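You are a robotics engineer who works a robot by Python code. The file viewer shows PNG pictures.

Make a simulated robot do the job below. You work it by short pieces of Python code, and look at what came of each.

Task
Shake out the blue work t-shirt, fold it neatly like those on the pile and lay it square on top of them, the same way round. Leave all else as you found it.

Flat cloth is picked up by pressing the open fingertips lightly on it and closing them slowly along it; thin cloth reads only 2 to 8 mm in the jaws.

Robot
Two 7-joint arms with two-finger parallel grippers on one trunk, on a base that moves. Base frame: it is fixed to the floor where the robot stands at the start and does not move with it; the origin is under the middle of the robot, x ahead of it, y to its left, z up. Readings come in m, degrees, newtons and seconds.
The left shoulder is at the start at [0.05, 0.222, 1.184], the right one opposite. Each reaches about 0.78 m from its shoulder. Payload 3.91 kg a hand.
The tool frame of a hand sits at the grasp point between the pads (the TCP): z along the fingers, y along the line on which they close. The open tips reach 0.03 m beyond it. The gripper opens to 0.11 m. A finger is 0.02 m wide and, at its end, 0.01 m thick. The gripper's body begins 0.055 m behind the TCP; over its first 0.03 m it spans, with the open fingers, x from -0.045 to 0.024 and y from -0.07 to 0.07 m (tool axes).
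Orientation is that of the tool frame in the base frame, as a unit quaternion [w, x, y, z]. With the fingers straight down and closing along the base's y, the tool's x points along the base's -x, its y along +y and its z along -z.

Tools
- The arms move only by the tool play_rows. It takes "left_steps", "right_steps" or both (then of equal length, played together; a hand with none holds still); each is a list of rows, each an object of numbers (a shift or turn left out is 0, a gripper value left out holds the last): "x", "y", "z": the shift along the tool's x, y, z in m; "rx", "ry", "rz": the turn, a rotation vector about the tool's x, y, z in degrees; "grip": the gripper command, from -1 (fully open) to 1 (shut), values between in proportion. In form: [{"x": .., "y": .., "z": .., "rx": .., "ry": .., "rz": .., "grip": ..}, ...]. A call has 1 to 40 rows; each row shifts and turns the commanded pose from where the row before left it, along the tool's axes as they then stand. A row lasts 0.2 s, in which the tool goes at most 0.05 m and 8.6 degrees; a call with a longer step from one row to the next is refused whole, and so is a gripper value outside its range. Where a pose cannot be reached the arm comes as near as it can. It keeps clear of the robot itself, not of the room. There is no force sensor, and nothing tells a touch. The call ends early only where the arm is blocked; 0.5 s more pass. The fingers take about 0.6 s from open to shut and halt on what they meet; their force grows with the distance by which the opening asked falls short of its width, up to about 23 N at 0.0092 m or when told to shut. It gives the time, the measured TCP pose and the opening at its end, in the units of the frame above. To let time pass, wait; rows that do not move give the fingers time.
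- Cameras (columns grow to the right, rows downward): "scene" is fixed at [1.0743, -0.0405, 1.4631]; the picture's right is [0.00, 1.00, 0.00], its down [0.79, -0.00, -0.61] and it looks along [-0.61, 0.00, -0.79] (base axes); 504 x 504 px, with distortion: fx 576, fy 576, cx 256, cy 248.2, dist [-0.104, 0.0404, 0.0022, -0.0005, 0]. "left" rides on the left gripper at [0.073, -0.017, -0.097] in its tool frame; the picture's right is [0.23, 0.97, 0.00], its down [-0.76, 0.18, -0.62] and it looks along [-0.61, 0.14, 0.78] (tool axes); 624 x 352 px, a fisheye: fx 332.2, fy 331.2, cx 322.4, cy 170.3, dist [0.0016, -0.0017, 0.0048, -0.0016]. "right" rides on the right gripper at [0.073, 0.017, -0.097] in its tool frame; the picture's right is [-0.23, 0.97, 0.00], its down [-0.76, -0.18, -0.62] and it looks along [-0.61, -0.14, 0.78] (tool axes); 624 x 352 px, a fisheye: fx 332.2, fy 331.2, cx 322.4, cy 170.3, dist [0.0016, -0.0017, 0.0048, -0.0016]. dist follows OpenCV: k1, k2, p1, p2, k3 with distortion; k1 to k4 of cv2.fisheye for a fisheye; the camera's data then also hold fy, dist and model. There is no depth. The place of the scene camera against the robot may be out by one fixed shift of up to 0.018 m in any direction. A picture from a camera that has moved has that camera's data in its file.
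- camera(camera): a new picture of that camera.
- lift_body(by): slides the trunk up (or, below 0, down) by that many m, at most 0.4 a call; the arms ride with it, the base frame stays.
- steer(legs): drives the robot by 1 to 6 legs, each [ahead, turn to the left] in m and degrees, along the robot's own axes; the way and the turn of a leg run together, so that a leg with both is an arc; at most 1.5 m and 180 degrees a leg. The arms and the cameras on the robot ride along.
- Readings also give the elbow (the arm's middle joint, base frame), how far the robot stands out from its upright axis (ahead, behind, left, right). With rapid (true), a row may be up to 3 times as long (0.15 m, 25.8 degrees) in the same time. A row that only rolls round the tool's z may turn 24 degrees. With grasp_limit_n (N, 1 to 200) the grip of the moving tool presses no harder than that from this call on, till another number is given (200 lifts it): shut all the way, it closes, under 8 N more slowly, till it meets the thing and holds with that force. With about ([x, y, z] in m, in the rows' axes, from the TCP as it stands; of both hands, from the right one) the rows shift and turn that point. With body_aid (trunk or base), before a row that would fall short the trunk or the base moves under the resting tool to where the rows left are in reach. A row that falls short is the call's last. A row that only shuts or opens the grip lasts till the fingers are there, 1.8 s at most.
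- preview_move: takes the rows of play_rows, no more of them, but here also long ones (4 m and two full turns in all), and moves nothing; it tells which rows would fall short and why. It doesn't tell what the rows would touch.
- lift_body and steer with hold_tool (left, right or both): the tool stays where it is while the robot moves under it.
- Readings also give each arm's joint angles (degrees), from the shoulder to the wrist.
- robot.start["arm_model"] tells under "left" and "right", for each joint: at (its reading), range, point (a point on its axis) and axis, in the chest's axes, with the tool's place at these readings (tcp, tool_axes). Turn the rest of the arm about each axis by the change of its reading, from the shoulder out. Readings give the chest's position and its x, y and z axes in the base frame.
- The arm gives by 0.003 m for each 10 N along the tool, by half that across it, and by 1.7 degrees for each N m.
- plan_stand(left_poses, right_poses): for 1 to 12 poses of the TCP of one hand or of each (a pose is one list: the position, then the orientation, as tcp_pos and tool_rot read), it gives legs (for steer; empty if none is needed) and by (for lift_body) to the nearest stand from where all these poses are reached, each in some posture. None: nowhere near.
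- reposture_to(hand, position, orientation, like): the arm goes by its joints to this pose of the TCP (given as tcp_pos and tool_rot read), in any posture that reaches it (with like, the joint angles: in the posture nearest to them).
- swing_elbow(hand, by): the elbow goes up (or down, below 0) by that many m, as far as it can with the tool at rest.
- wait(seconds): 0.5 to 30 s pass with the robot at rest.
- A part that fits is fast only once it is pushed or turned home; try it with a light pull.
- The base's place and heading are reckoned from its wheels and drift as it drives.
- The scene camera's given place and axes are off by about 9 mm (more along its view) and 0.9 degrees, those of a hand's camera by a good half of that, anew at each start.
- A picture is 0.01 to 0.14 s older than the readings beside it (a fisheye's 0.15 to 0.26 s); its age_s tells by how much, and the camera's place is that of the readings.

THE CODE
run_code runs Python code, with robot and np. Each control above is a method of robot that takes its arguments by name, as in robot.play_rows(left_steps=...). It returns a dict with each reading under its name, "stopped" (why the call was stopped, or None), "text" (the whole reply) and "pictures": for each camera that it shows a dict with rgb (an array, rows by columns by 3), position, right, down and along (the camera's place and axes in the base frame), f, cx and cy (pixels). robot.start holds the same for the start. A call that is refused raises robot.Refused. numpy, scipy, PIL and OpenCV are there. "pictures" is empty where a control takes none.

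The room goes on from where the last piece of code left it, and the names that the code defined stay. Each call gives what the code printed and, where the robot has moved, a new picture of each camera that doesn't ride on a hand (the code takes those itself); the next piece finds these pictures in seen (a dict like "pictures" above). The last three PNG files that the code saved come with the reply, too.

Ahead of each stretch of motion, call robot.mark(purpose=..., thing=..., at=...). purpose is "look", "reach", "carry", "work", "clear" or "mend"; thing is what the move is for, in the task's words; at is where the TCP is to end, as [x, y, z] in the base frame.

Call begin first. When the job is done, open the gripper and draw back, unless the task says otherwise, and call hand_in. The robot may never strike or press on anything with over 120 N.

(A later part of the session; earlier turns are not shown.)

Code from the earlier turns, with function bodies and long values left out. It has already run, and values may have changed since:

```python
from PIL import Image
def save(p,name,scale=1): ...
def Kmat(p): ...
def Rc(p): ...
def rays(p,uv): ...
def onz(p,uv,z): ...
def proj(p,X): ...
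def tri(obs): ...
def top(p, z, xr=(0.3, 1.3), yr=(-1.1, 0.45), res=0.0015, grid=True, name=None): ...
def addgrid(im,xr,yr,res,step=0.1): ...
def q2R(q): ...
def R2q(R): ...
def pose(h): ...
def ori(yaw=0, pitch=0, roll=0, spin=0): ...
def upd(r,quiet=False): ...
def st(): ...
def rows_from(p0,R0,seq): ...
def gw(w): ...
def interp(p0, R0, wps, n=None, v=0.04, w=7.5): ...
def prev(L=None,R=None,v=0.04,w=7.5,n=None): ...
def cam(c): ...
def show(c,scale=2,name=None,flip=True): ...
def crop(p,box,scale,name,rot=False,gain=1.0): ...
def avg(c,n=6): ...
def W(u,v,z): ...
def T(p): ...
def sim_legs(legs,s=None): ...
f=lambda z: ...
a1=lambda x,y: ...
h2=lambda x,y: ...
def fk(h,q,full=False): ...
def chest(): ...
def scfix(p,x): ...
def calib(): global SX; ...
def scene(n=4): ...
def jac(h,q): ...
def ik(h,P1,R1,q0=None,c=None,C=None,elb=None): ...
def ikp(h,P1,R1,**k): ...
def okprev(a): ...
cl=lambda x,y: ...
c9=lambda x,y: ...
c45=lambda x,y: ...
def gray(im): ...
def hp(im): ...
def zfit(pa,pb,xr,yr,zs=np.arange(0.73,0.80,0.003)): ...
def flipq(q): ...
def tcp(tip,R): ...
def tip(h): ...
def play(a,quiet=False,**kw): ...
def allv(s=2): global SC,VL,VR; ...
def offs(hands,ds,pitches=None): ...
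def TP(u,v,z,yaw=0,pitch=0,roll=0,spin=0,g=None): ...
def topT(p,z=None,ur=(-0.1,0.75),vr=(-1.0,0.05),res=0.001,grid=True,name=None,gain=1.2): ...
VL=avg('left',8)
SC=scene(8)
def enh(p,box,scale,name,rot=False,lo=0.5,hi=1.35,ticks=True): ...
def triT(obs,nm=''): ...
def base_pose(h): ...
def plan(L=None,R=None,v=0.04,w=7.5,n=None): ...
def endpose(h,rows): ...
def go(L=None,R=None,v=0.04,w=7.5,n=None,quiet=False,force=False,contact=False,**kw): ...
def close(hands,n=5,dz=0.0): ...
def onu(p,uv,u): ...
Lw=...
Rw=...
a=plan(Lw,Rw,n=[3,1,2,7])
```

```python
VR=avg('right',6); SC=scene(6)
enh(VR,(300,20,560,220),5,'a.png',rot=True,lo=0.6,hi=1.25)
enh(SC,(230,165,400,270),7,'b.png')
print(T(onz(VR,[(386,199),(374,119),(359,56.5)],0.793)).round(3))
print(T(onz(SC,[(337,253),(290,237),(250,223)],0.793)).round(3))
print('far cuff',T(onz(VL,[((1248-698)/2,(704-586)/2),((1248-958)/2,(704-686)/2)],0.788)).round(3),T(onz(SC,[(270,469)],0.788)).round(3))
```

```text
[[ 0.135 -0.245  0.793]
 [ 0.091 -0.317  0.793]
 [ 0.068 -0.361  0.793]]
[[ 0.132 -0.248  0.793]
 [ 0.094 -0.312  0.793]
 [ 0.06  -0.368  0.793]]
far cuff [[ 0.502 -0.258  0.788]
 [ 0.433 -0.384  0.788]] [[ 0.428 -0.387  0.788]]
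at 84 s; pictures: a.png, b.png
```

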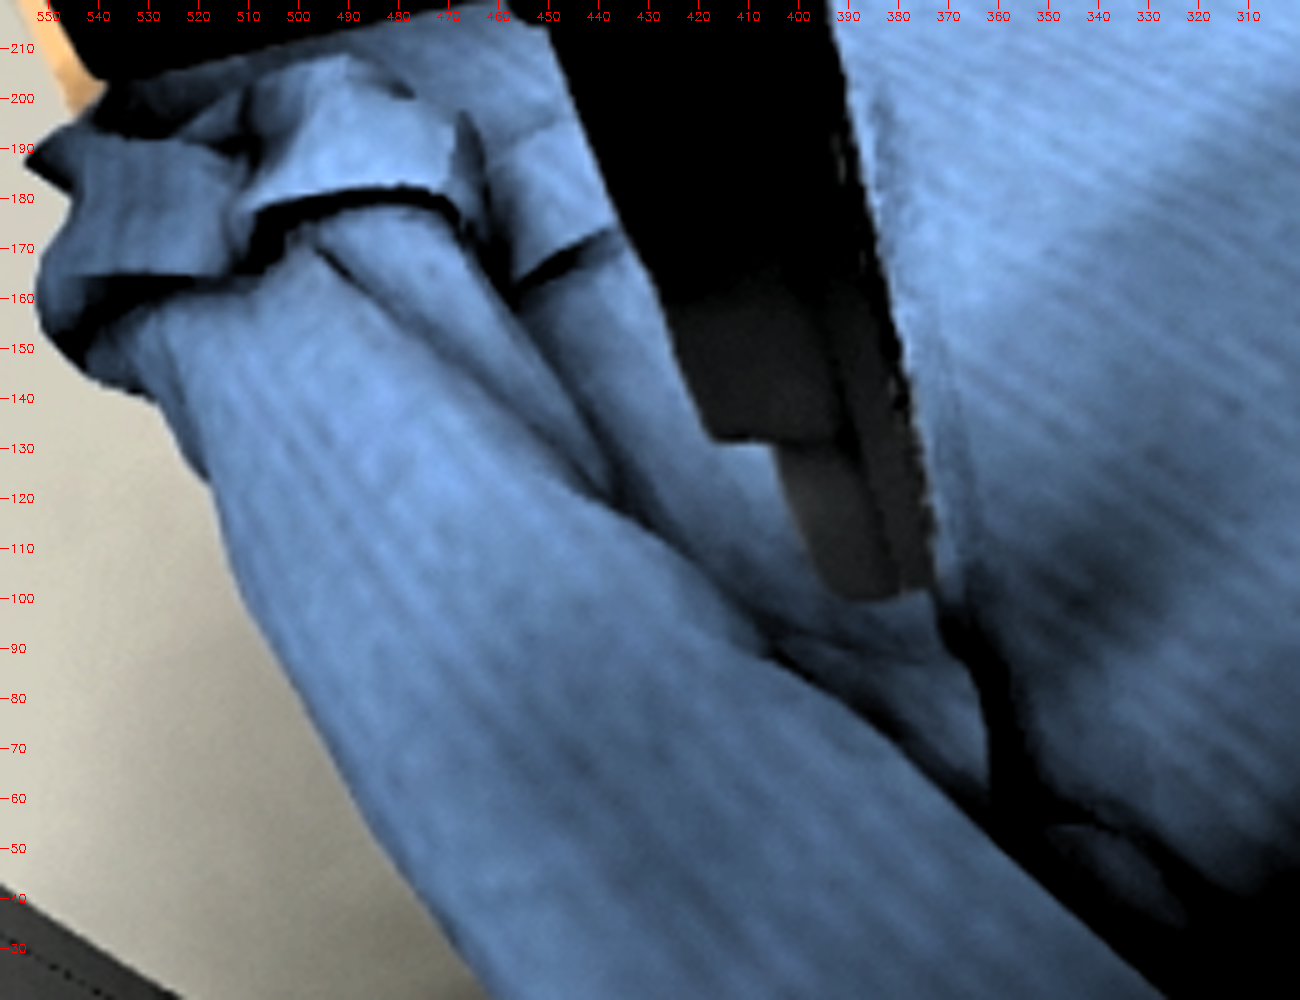

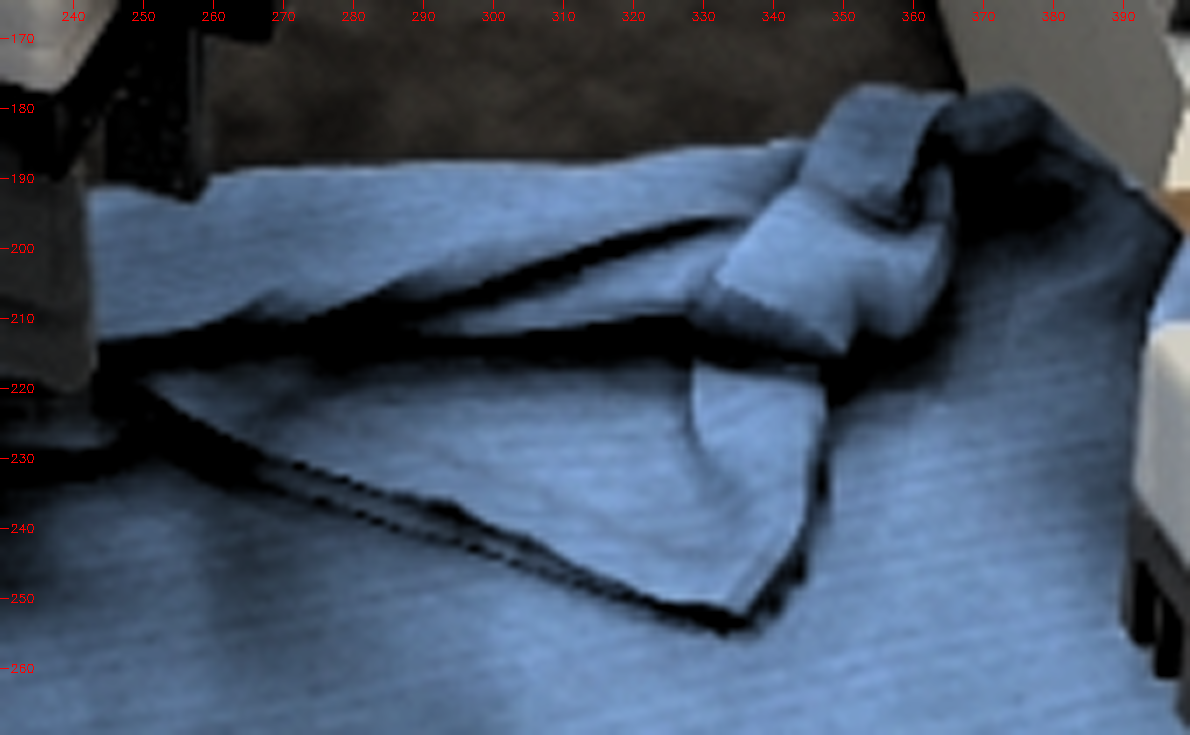

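```python
Rw=[TP(0.098,-0.287,0.812,59,0,g=gw(0.04)),TP(0.098,-0.285,0.789,59,0)]
robot.mark(purpose='reach',thing='blue work t-shirt',at=Rw[-1][0].tolist())
go(R=Rw,v=0.03,contact=True)
VR=avg('right',4); SC=scene(4)
enh(VR,(220,40,480,220),5,'a.png',rot=True,lo=0.3,hi=1.35)
enh(SC,(230,165,400,270),7,'b.png',lo=0.3)
```

```text
PREVIEW 5 right hand would fall short: row 3, 4, 5 (row 3: joint 2 at its end (1 is at the shoulder); short by 0.015 m and 0.0 degrees; no clear posture reaches the last pose from here; it does with the tool turned by [28.0, 11.0, 0.0] degrees about the base axes; with body_aid the robot looks for a place from which the rows are in reach)
Traceback (most recent call last):
  File "code35", line 4, in <module>
    go(R=Rw,v=0.03,contact=True)
    ~~^^^^^^^^^^^^^^^^^^^^^^^^^^
  File "code25", line 17, in go
    if not force and not okprev(a): raise RuntimeError('not in reach')
                                    ^^^^^^^^^^^^^^^^^^^^^^^^^^^^^^^^^^
RuntimeError: not in reach
at 84 s; pictures: scene
```

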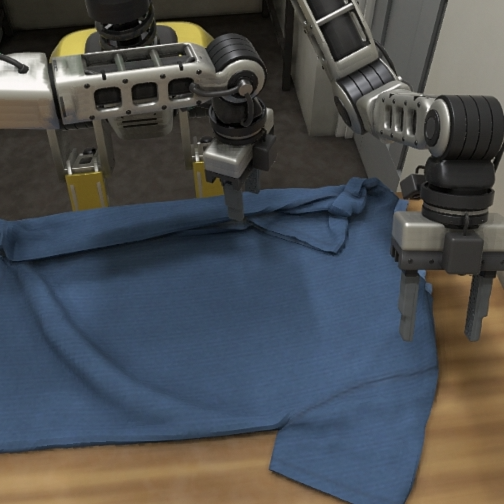

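```python
Rw=[TP(0.097,-0.289,0.815,59,30,g=gw(0.04)),TP(0.098,-0.286,0.791,59,30)]
robot.mark(purpose='reach',thing='blue work t-shirt',at=Rw[-1][0].tolist())
go(R=Rw,v=0.03,contact=True)
VR=avg('right',4); SC=scene(4)
enh(VR,(220,40,480,220),5,'a.png',rot=True,lo=0.3,hi=1.35)
enh(SC,(230,165,400,270),7,'b.png',lo=0.3)
```

```text
right tip [ 0.0976 -0.2862  0.7904] err [-0.4 -0.3 -0.6] rot [-0.1 -0.4  0.2] w 0.0405 elb [ 0.09 -0.66  1.05] q [64, -15, -108, 82, 41, -57, 55]
at 85 s; pictures: scene, a.png, b.png
```

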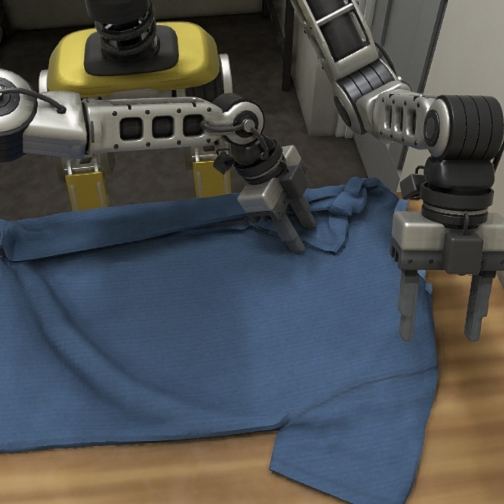

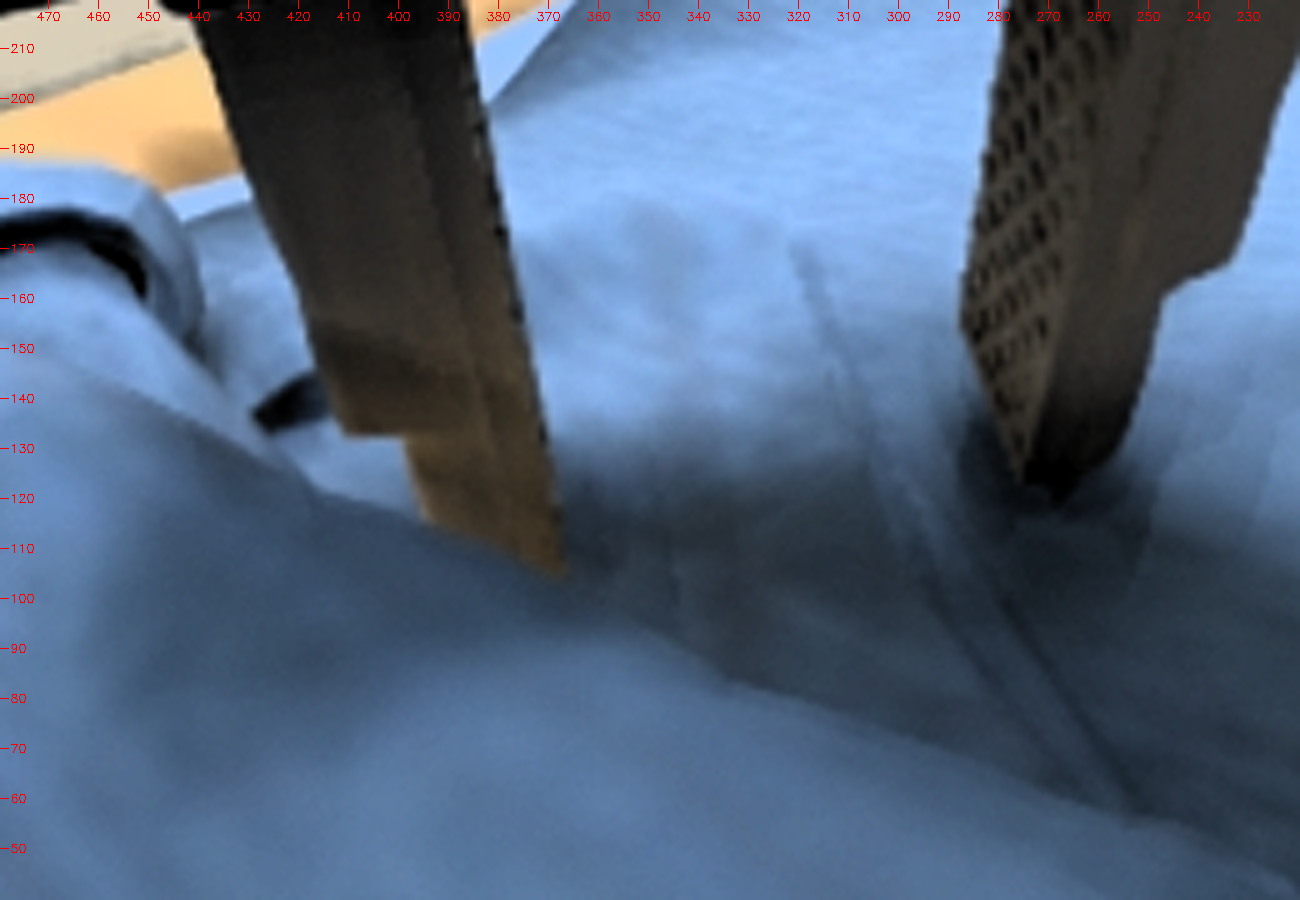

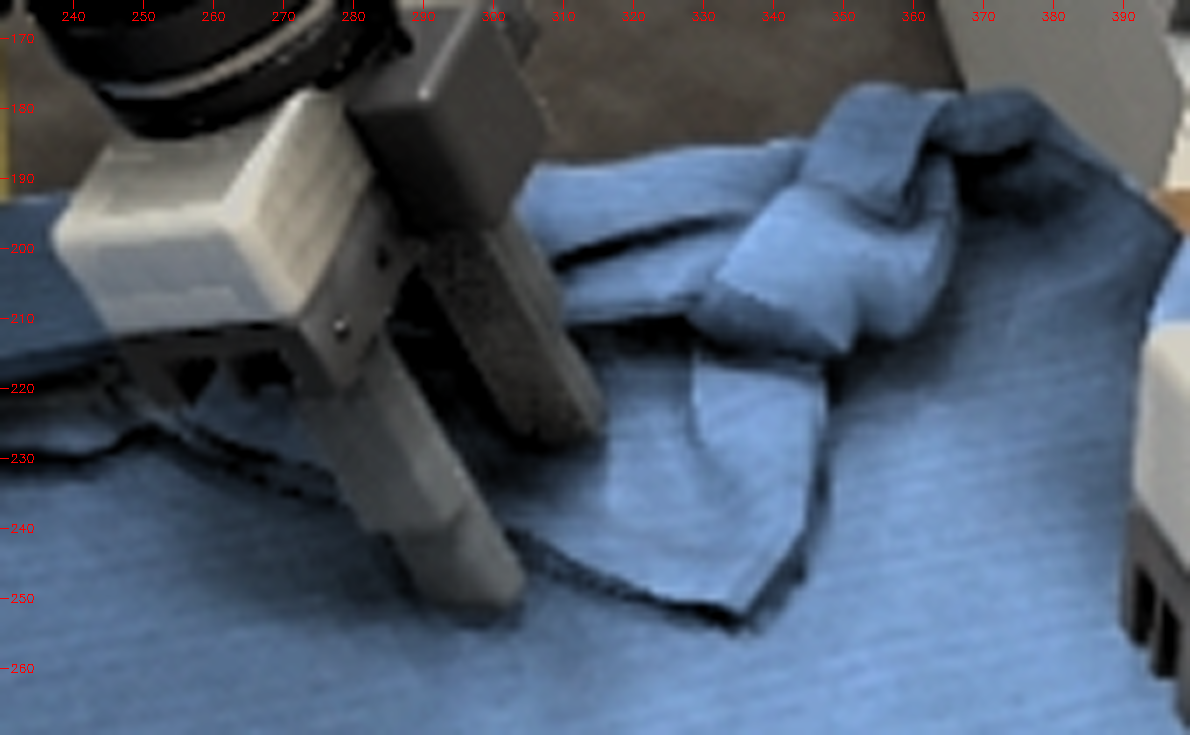

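```python
robot.mark(purpose='work',thing='blue work t-shirt',at=TP(0.2,-0.3,0.80,59,30)[0].tolist())
close(['right'],n=3,dz=-0.0005)
go(R=[TP(0.115,-0.288,0.818,59,30,g=1)],v=0.02)
VR=avg('right',4); SC=scene(4)
enh(VR,(180,0,520,220),3.8,'a.png',rot=True,lo=0.3,hi=1.35)
enh(SC,(200,165,420,320),5,'b.png',lo=0.3)
```

```text
closed [0.0024] in 2.0
right tip [ 0.1161 -0.2885  0.8171] err [ 1.1 -0.4 -0.9] rot [-0.1 -0.6  0.1] w 0.0024 elb [ 0.1  -0.66  1.07] q [67, -13, -105, 83, 45, -58, 52]
at 88 s; pictures: scene, a.png, b.png
```

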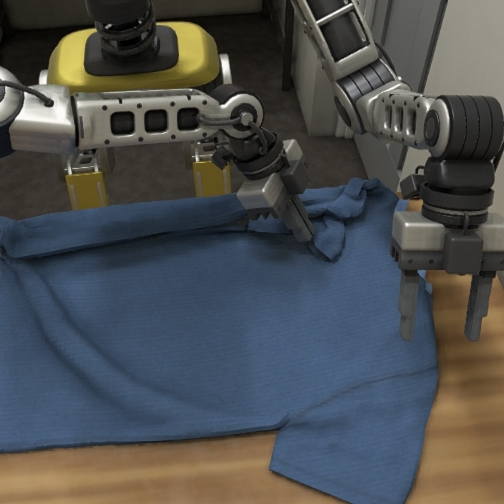

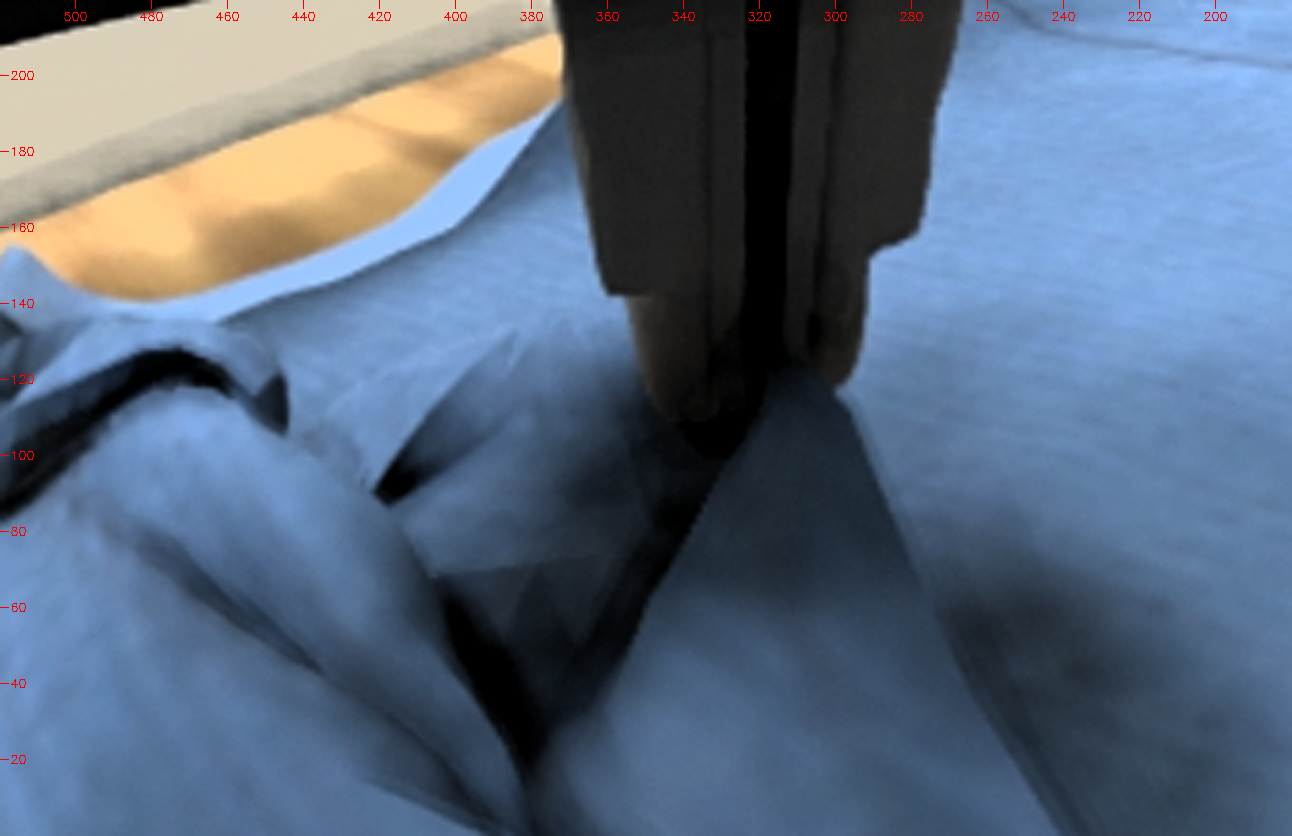

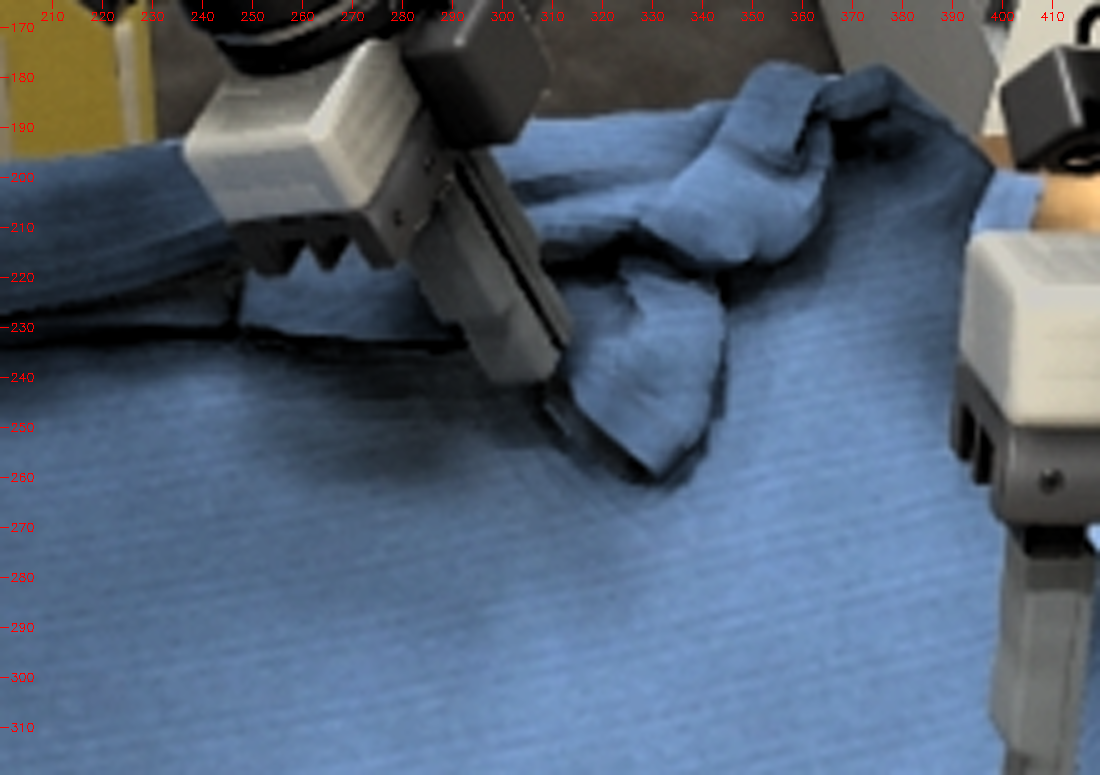

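```python
go(R=[TP(0.15,-0.292,0.818,59,30),TP(0.185,-0.295,0.803,59,30)],v=0.025)
VR=avg('right',4); SC=scene(4)
enh(VR,(180,0,620,220),3,'a.png',rot=True,lo=0.3,hi=1.35)
topT(SC,name='b.png',ur=(-0.05,0.6),vr=(-0.85,0.05),res=0.0008);
```

```text
right tip [ 0.1841 -0.2959  0.8026] err [-0.8 -1.  -0.4] rot [0.1 0.  0. ] w 0.0024 elb [ 0.1  -0.66  1.07] q [68, -13, -104, 70, 53, -50, 38]
at 89 s; pictures: scene, a.png, b.png
```

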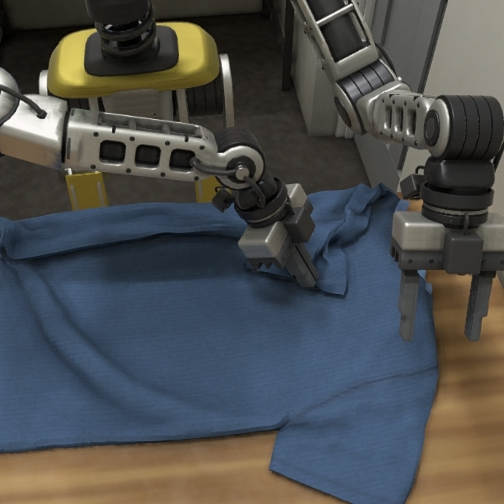

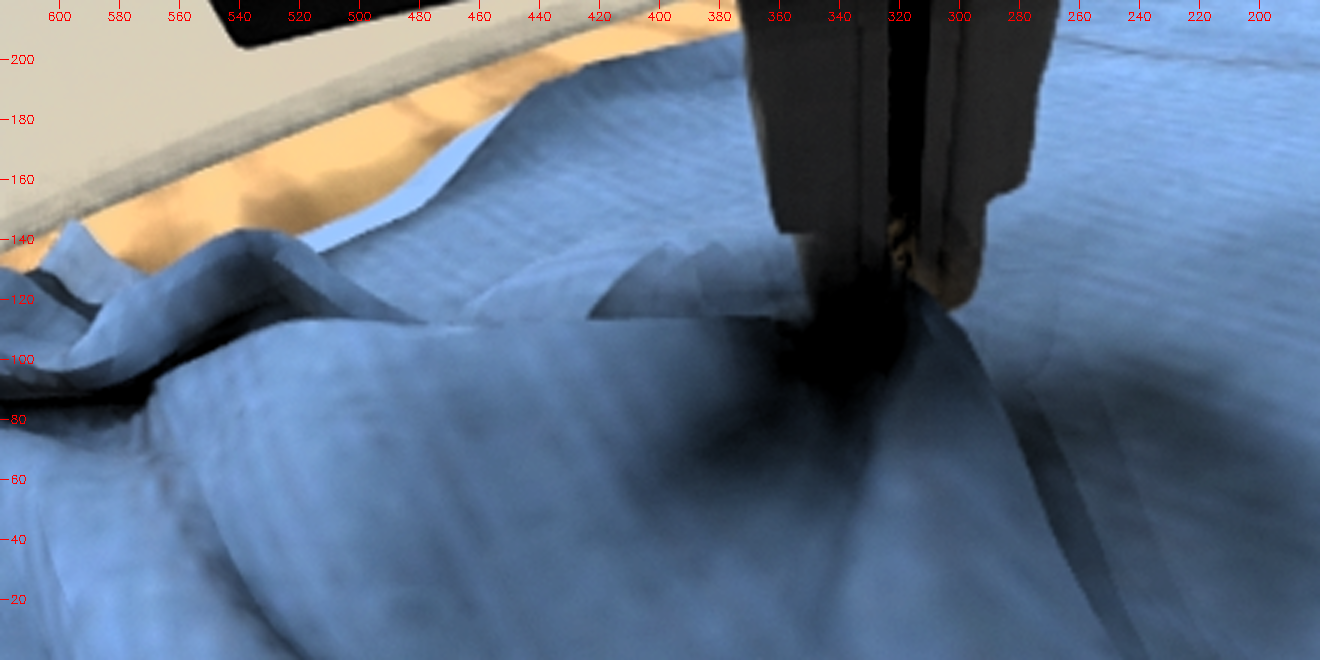

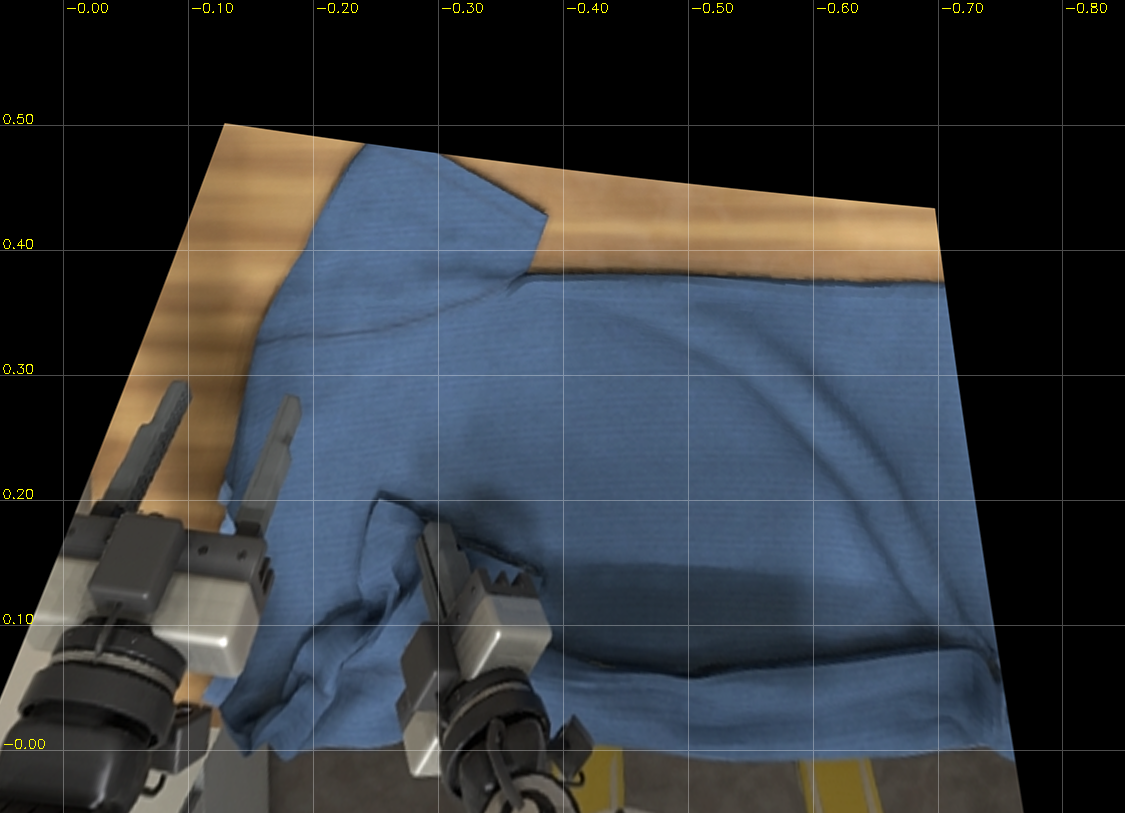

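```python
Rw=[TP(0.185,-0.295,0.806,59,30,g=gw(0.018)),TP(0.185,-0.30,0.84,59,30,g=gw(0.025)),TP(0.30,-0.745,0.895,3,18,g=gw(0.055))]
Lw=[TP(0.37,-0.21,0.925,-8,33),TP(0.38,-0.22,0.915,-8,33),TP(0.445,-0.255,0.845,-8,38,g=gw(0.055))]
a=plan(Lw,Rw,n=[2,1,11])
if okprev(a):
    robot.mark(purpose='reach',thing='blue work t-shirt',at=Rw[-1][0].tolist())
    play(a); allv()
    i1=topT(VR,ur=(0.25,0.6),vr=(-0.95,-0.55),res=0.0007); i2=topT(VL,ur=(0.25,0.6),vr=(-0.5,-0.1),res=0.0007)
    Image.fromarray(np.hstack([i2,i1])).save('a.png')
    topT(SC,name='b.png',ur=(-0.05,0.6),vr=(-0.85,0.05),res=0.0008);
```

```text
t 92.7 stopped None
  left [0.8666 0.0995 0.8683] z [ 0.62 -0.01 -0.79] y [0.02 1.   0.  ] w 0.0552 elb [0.46 0.06 0.97] q [38, 14, -8, 67, 21, -66, -8]
  right [ 0.7935 -0.405   0.9259] z [ 0.31  0.05 -0.95] y [-0.18  0.98 -0.  ] w 0.0554 elb [ 0.58 -0.65  1.16] q [83, 50, -95, 102, 68, -70, 55]
  base [0.2641, -0.2585, 8.0] chest [0.2651, -0.2562, 1.1838] out [0.677, 0.293, 0.344, 0.501]
at 93 s; pictures: scene, c.png, a.png, b.png
```

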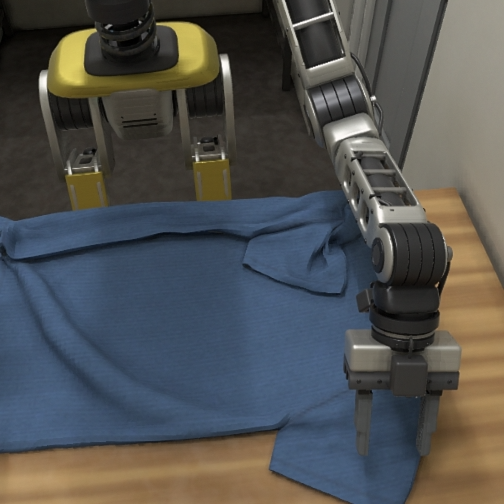

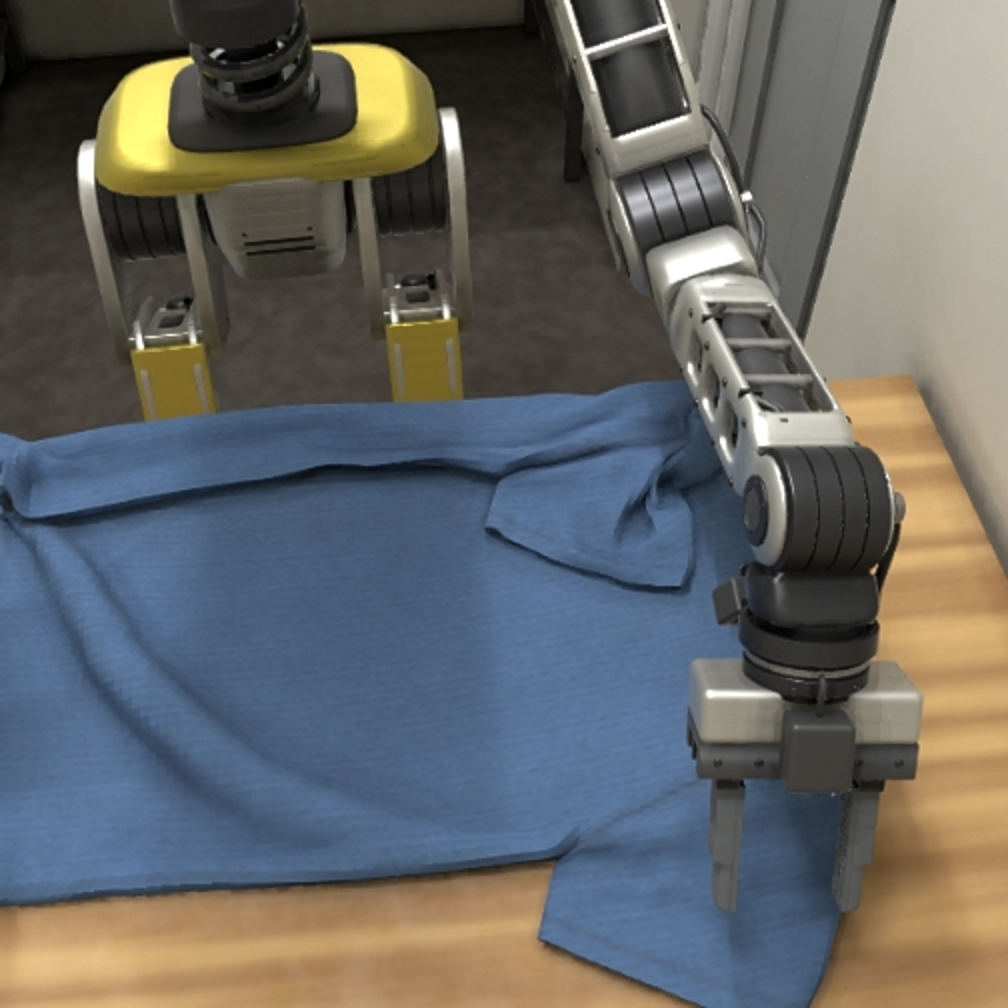

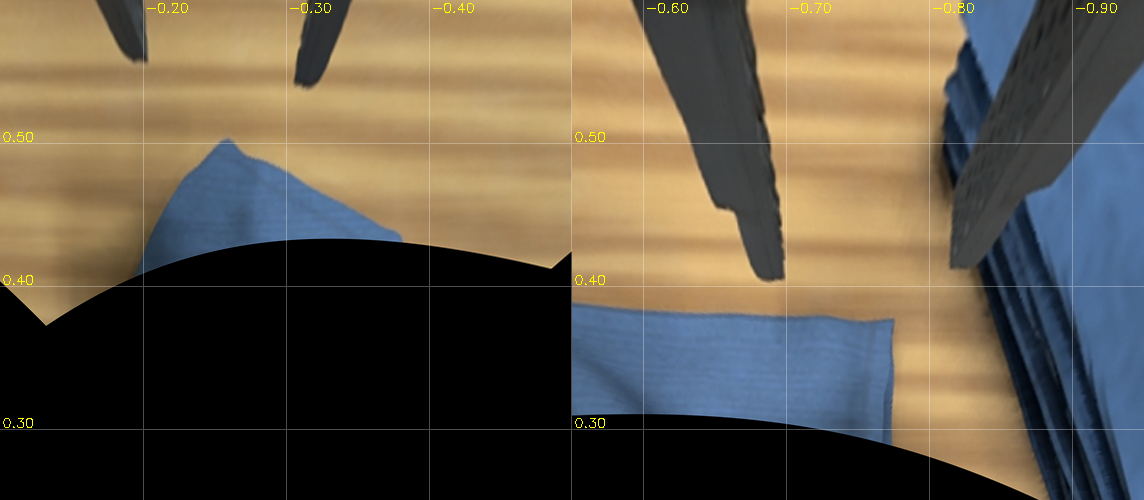

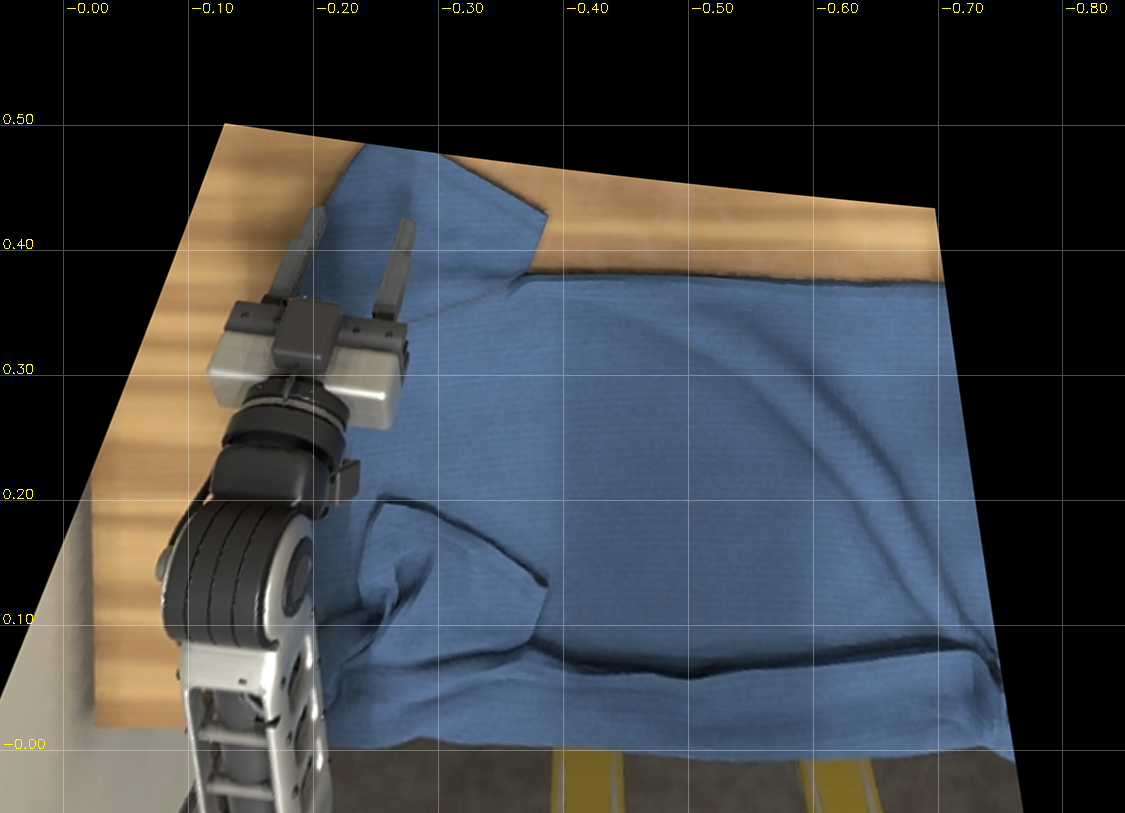

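```python
Rw=[TP(0.36,-0.759,0.815,0,24,g=gw(0.05)),TP(0.364,-0.760,0.7845,0,24)]
Lw=[TP(0.472,-0.249,0.812,-8,38),TP(0.476,-0.249,0.7855,-8,38)]
robot.mark(purpose='reach',thing='blue work t-shirt',at=Lw[-1][0].tolist())
go(Lw,Rw,v=0.03,contact=True); VL0=cam('left'); VR0=cam('right')
close(['left','right'],n=3,dz=0)
VL=avg('left',2); VR=avg('right',2)
Image.fromarray(np.vstack([np.hstack([VL0['rgb'][::-1,::-1],VR0['rgb'][::-1,::-1]]),np.hstack([VL['rgb'][::-1,::-1],VR['rgb'][::-1,::-1]])])).save('a.png')
```

```text
left tip [ 0.4758 -0.2467  0.7874] err [-0.5  2.3  1.9] rot [-0.4 -0.3 -0.2] w 0.055 elb [ 0.06 -0.25  1.  ] q [46, 11, -8, 42, 22, -50, -15]
right tip [ 0.364  -0.7581  0.7855] err [-0.2  1.9  1. ] rot [ 0.5  0.1 -0.2] w 0.0501 elb [ 0.07 -0.92  1.1 ] q [71, 40, -98, 79, 58, -52, 54]
closed [0.0041, 0.0039] in 2.4
at 97 s; pictures: scene, a.png
```

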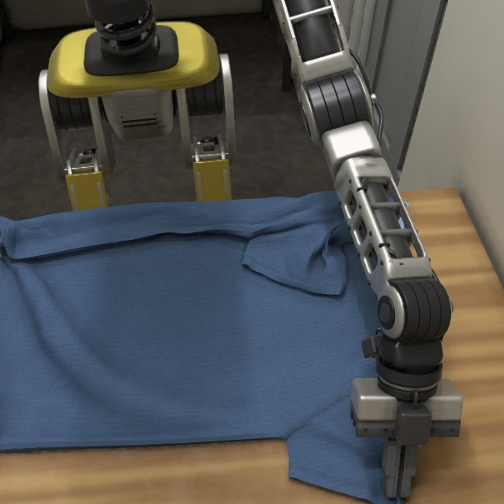

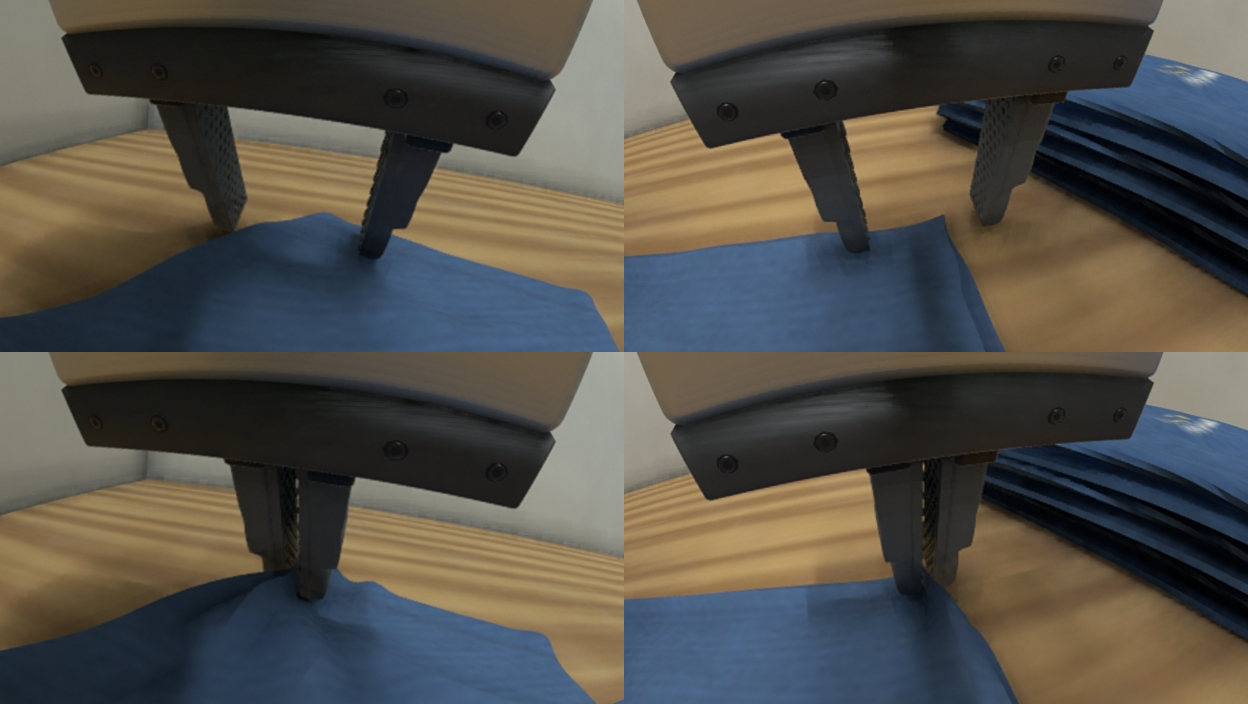

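```python
Lw=[];Rw=[]; N=13
for i in range(1,N+1):
    s=i/N; ph=np.pi*s
    ul=0.476+(0.10-0.476)*(1-np.cos(ph))/2; ur=0.364+(0.205-0.364)*(1-np.cos(ph))/2
    zl=0.787+0.14*np.sin(ph)+0.025*s; zr=0.786+0.062*np.sin(ph)+0.02*s
    k=min(1,s*3)
    Lw.append(TP(ul,-0.249-0.012*k,zl,-8,38-16*s**2,g=1)); Rw.append(TP(ur,-0.76+0.006*k,zr,0,24-12*s,g=1))
robot.mark(purpose='work',thing='blue work t-shirt',at=Lw[-1][0].tolist())
go(Lw,Rw,n=[1]*N); allv()
topT(SC,name='b.png',ur=(-0.05,0.6),vr=(-0.85,0.05),res=0.0008);
```

```text
left tip [ 0.0978 -0.2602  0.8118] err [-2.3  0.6 -0.2] rot [ 0.2 -0.  -0.3] w 0.0041 elb [-0.25 -0.18  0.93] q [-22, 25, 3, 136, 23, -90, 8]
right tip [ 0.2038 -0.7525  0.8078] err [-1.4  1.4  1.8] rot [-0.  -0.1  0. ] w 0.0038 elb [ 0.02 -0.99  1.12] q [73, 55, -102, 113, 58, -65, 67]
at 100 s; pictures: scene, a.png, c.png, b.png
```

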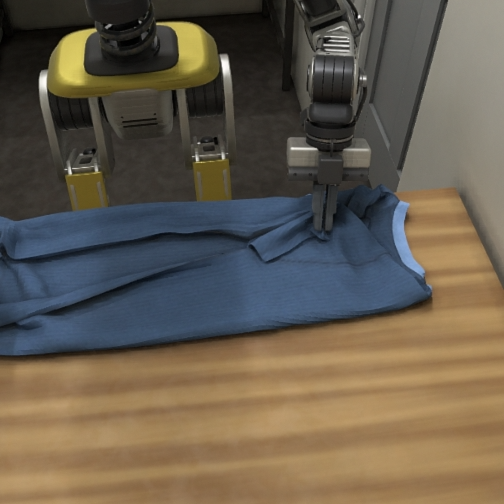

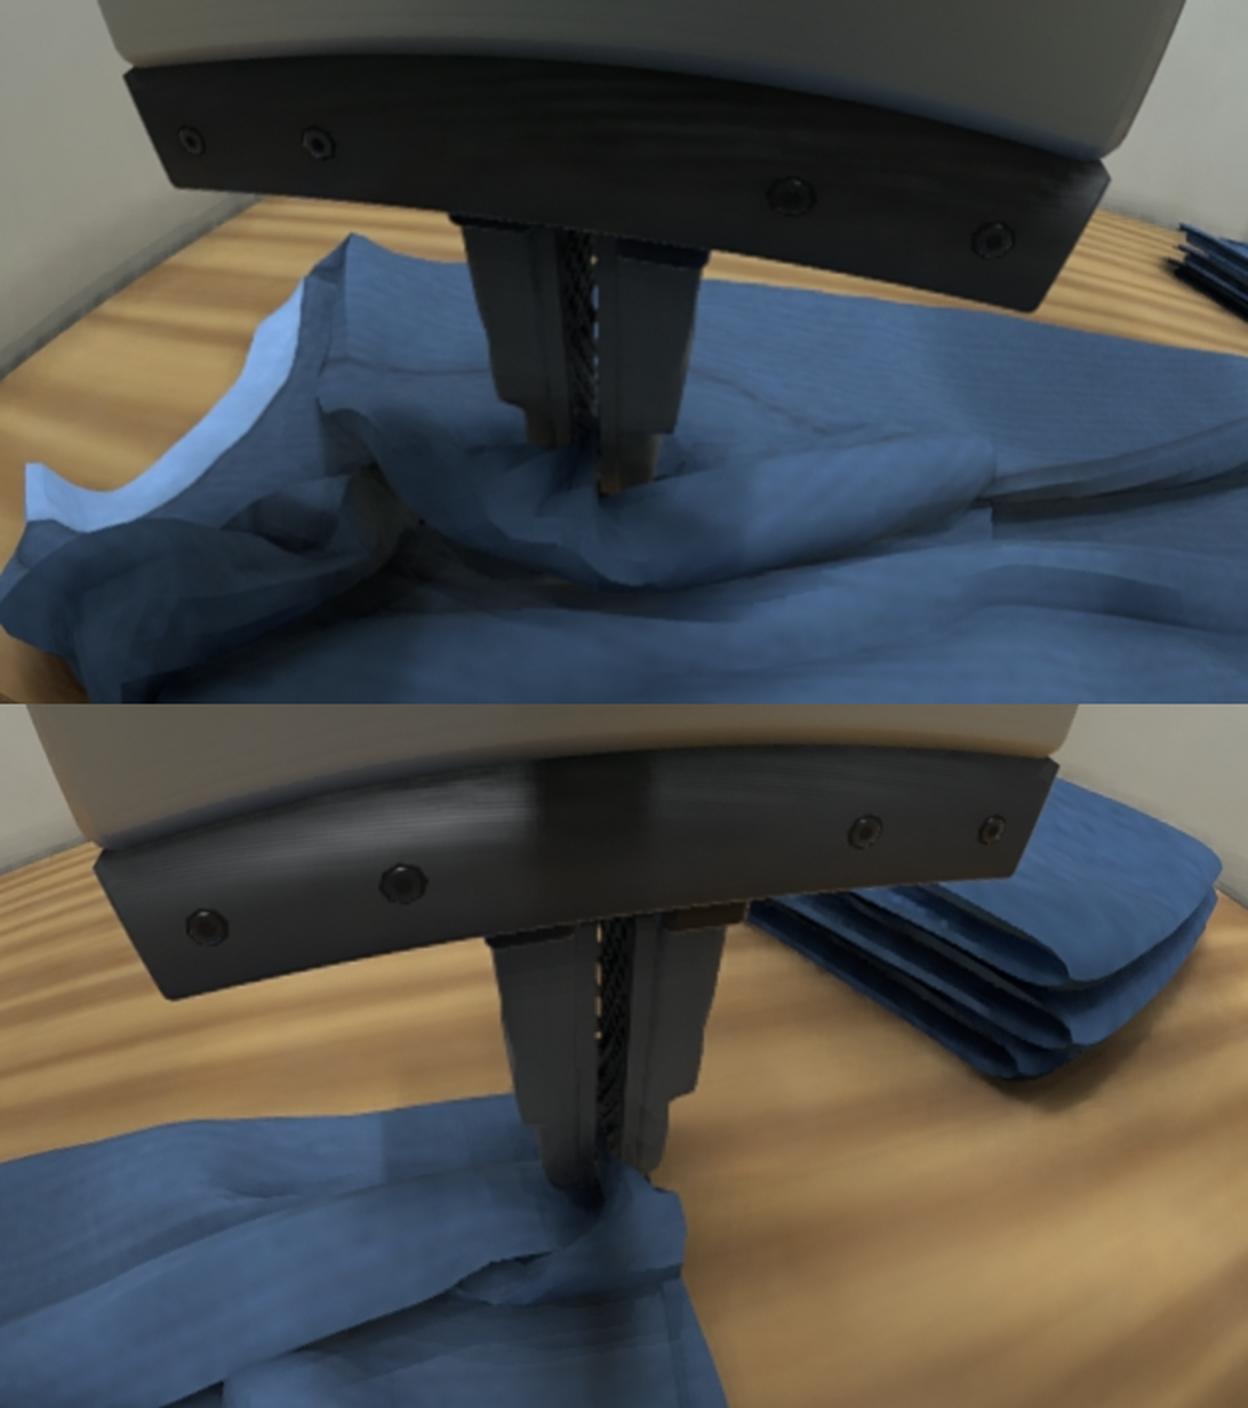

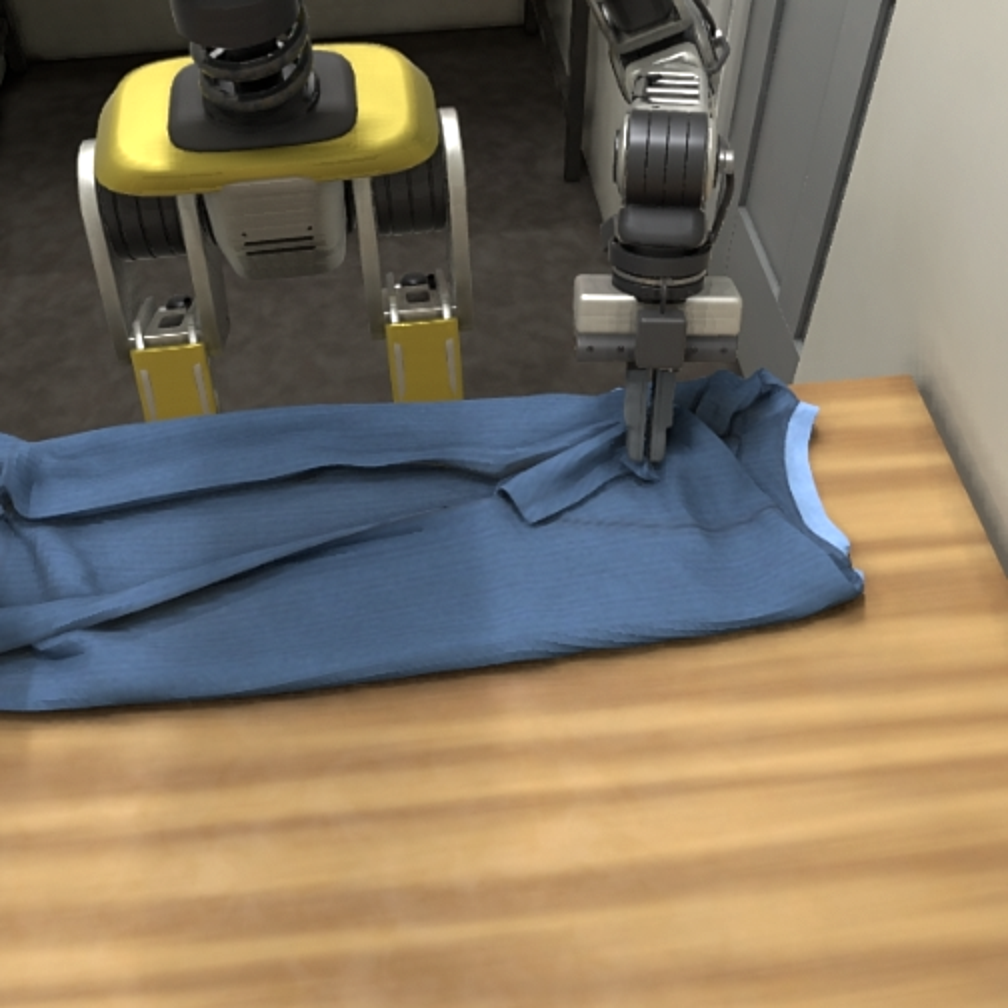

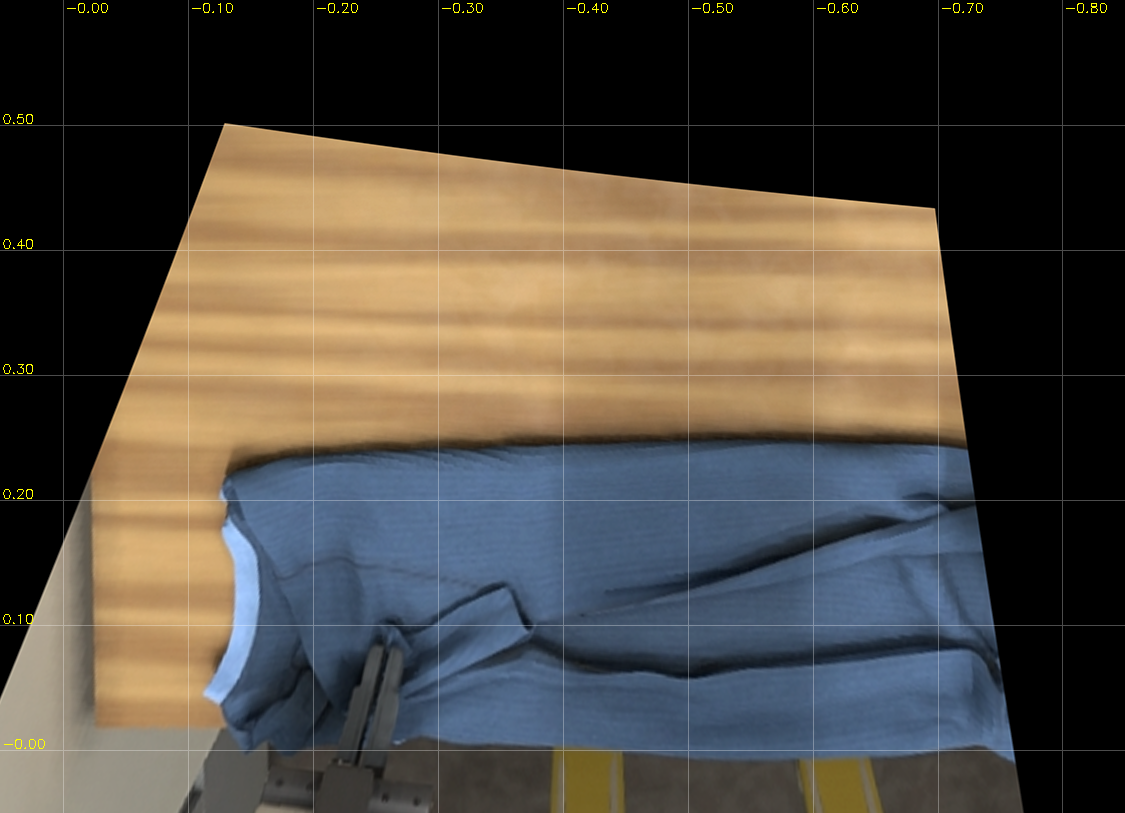

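```python
Lw=[TP(0.13,-0.261,0.88,-8,30),TP(0.20,-0.259,0.95,-8,40),TP(0.30,-0.257,0.975,-8,50)]
Rw=[TP(0.22,-0.754,0.83,0,20),TP(0.25,-0.755,0.855,0,32),TP(0.30,-0.756,0.865,0,45)]
robot.mark(purpose='mend',thing='blue work t-shirt',at=Lw[-1][0].tolist())
go(Lw,Rw,v=0.04); allv()
topT(SC,name='b.png',ur=(-0.05,0.6),vr=(-0.85,0.05),res=0.0008);
```

```text
left tip [ 0.3031 -0.2585  0.9752] err [ 3.2 -1.1  0.2] rot [-0.2  0.1  0. ] w 0.0039 elb [-0.07 -0.18  0.93] q [16, 24, 0, 122, 27, -85, 6]
right tip [ 0.3011 -0.7549  0.864 ] err [ 1.   1.2 -1. ] rot [-0.1  0.  -0.4] w 0.0038 elb [ 0.01 -0.99  1.12] q [70, 57, -100, 115, 20, -58, 85]
at 103 s; pictures: scene, a.png, c.png, b.png
```

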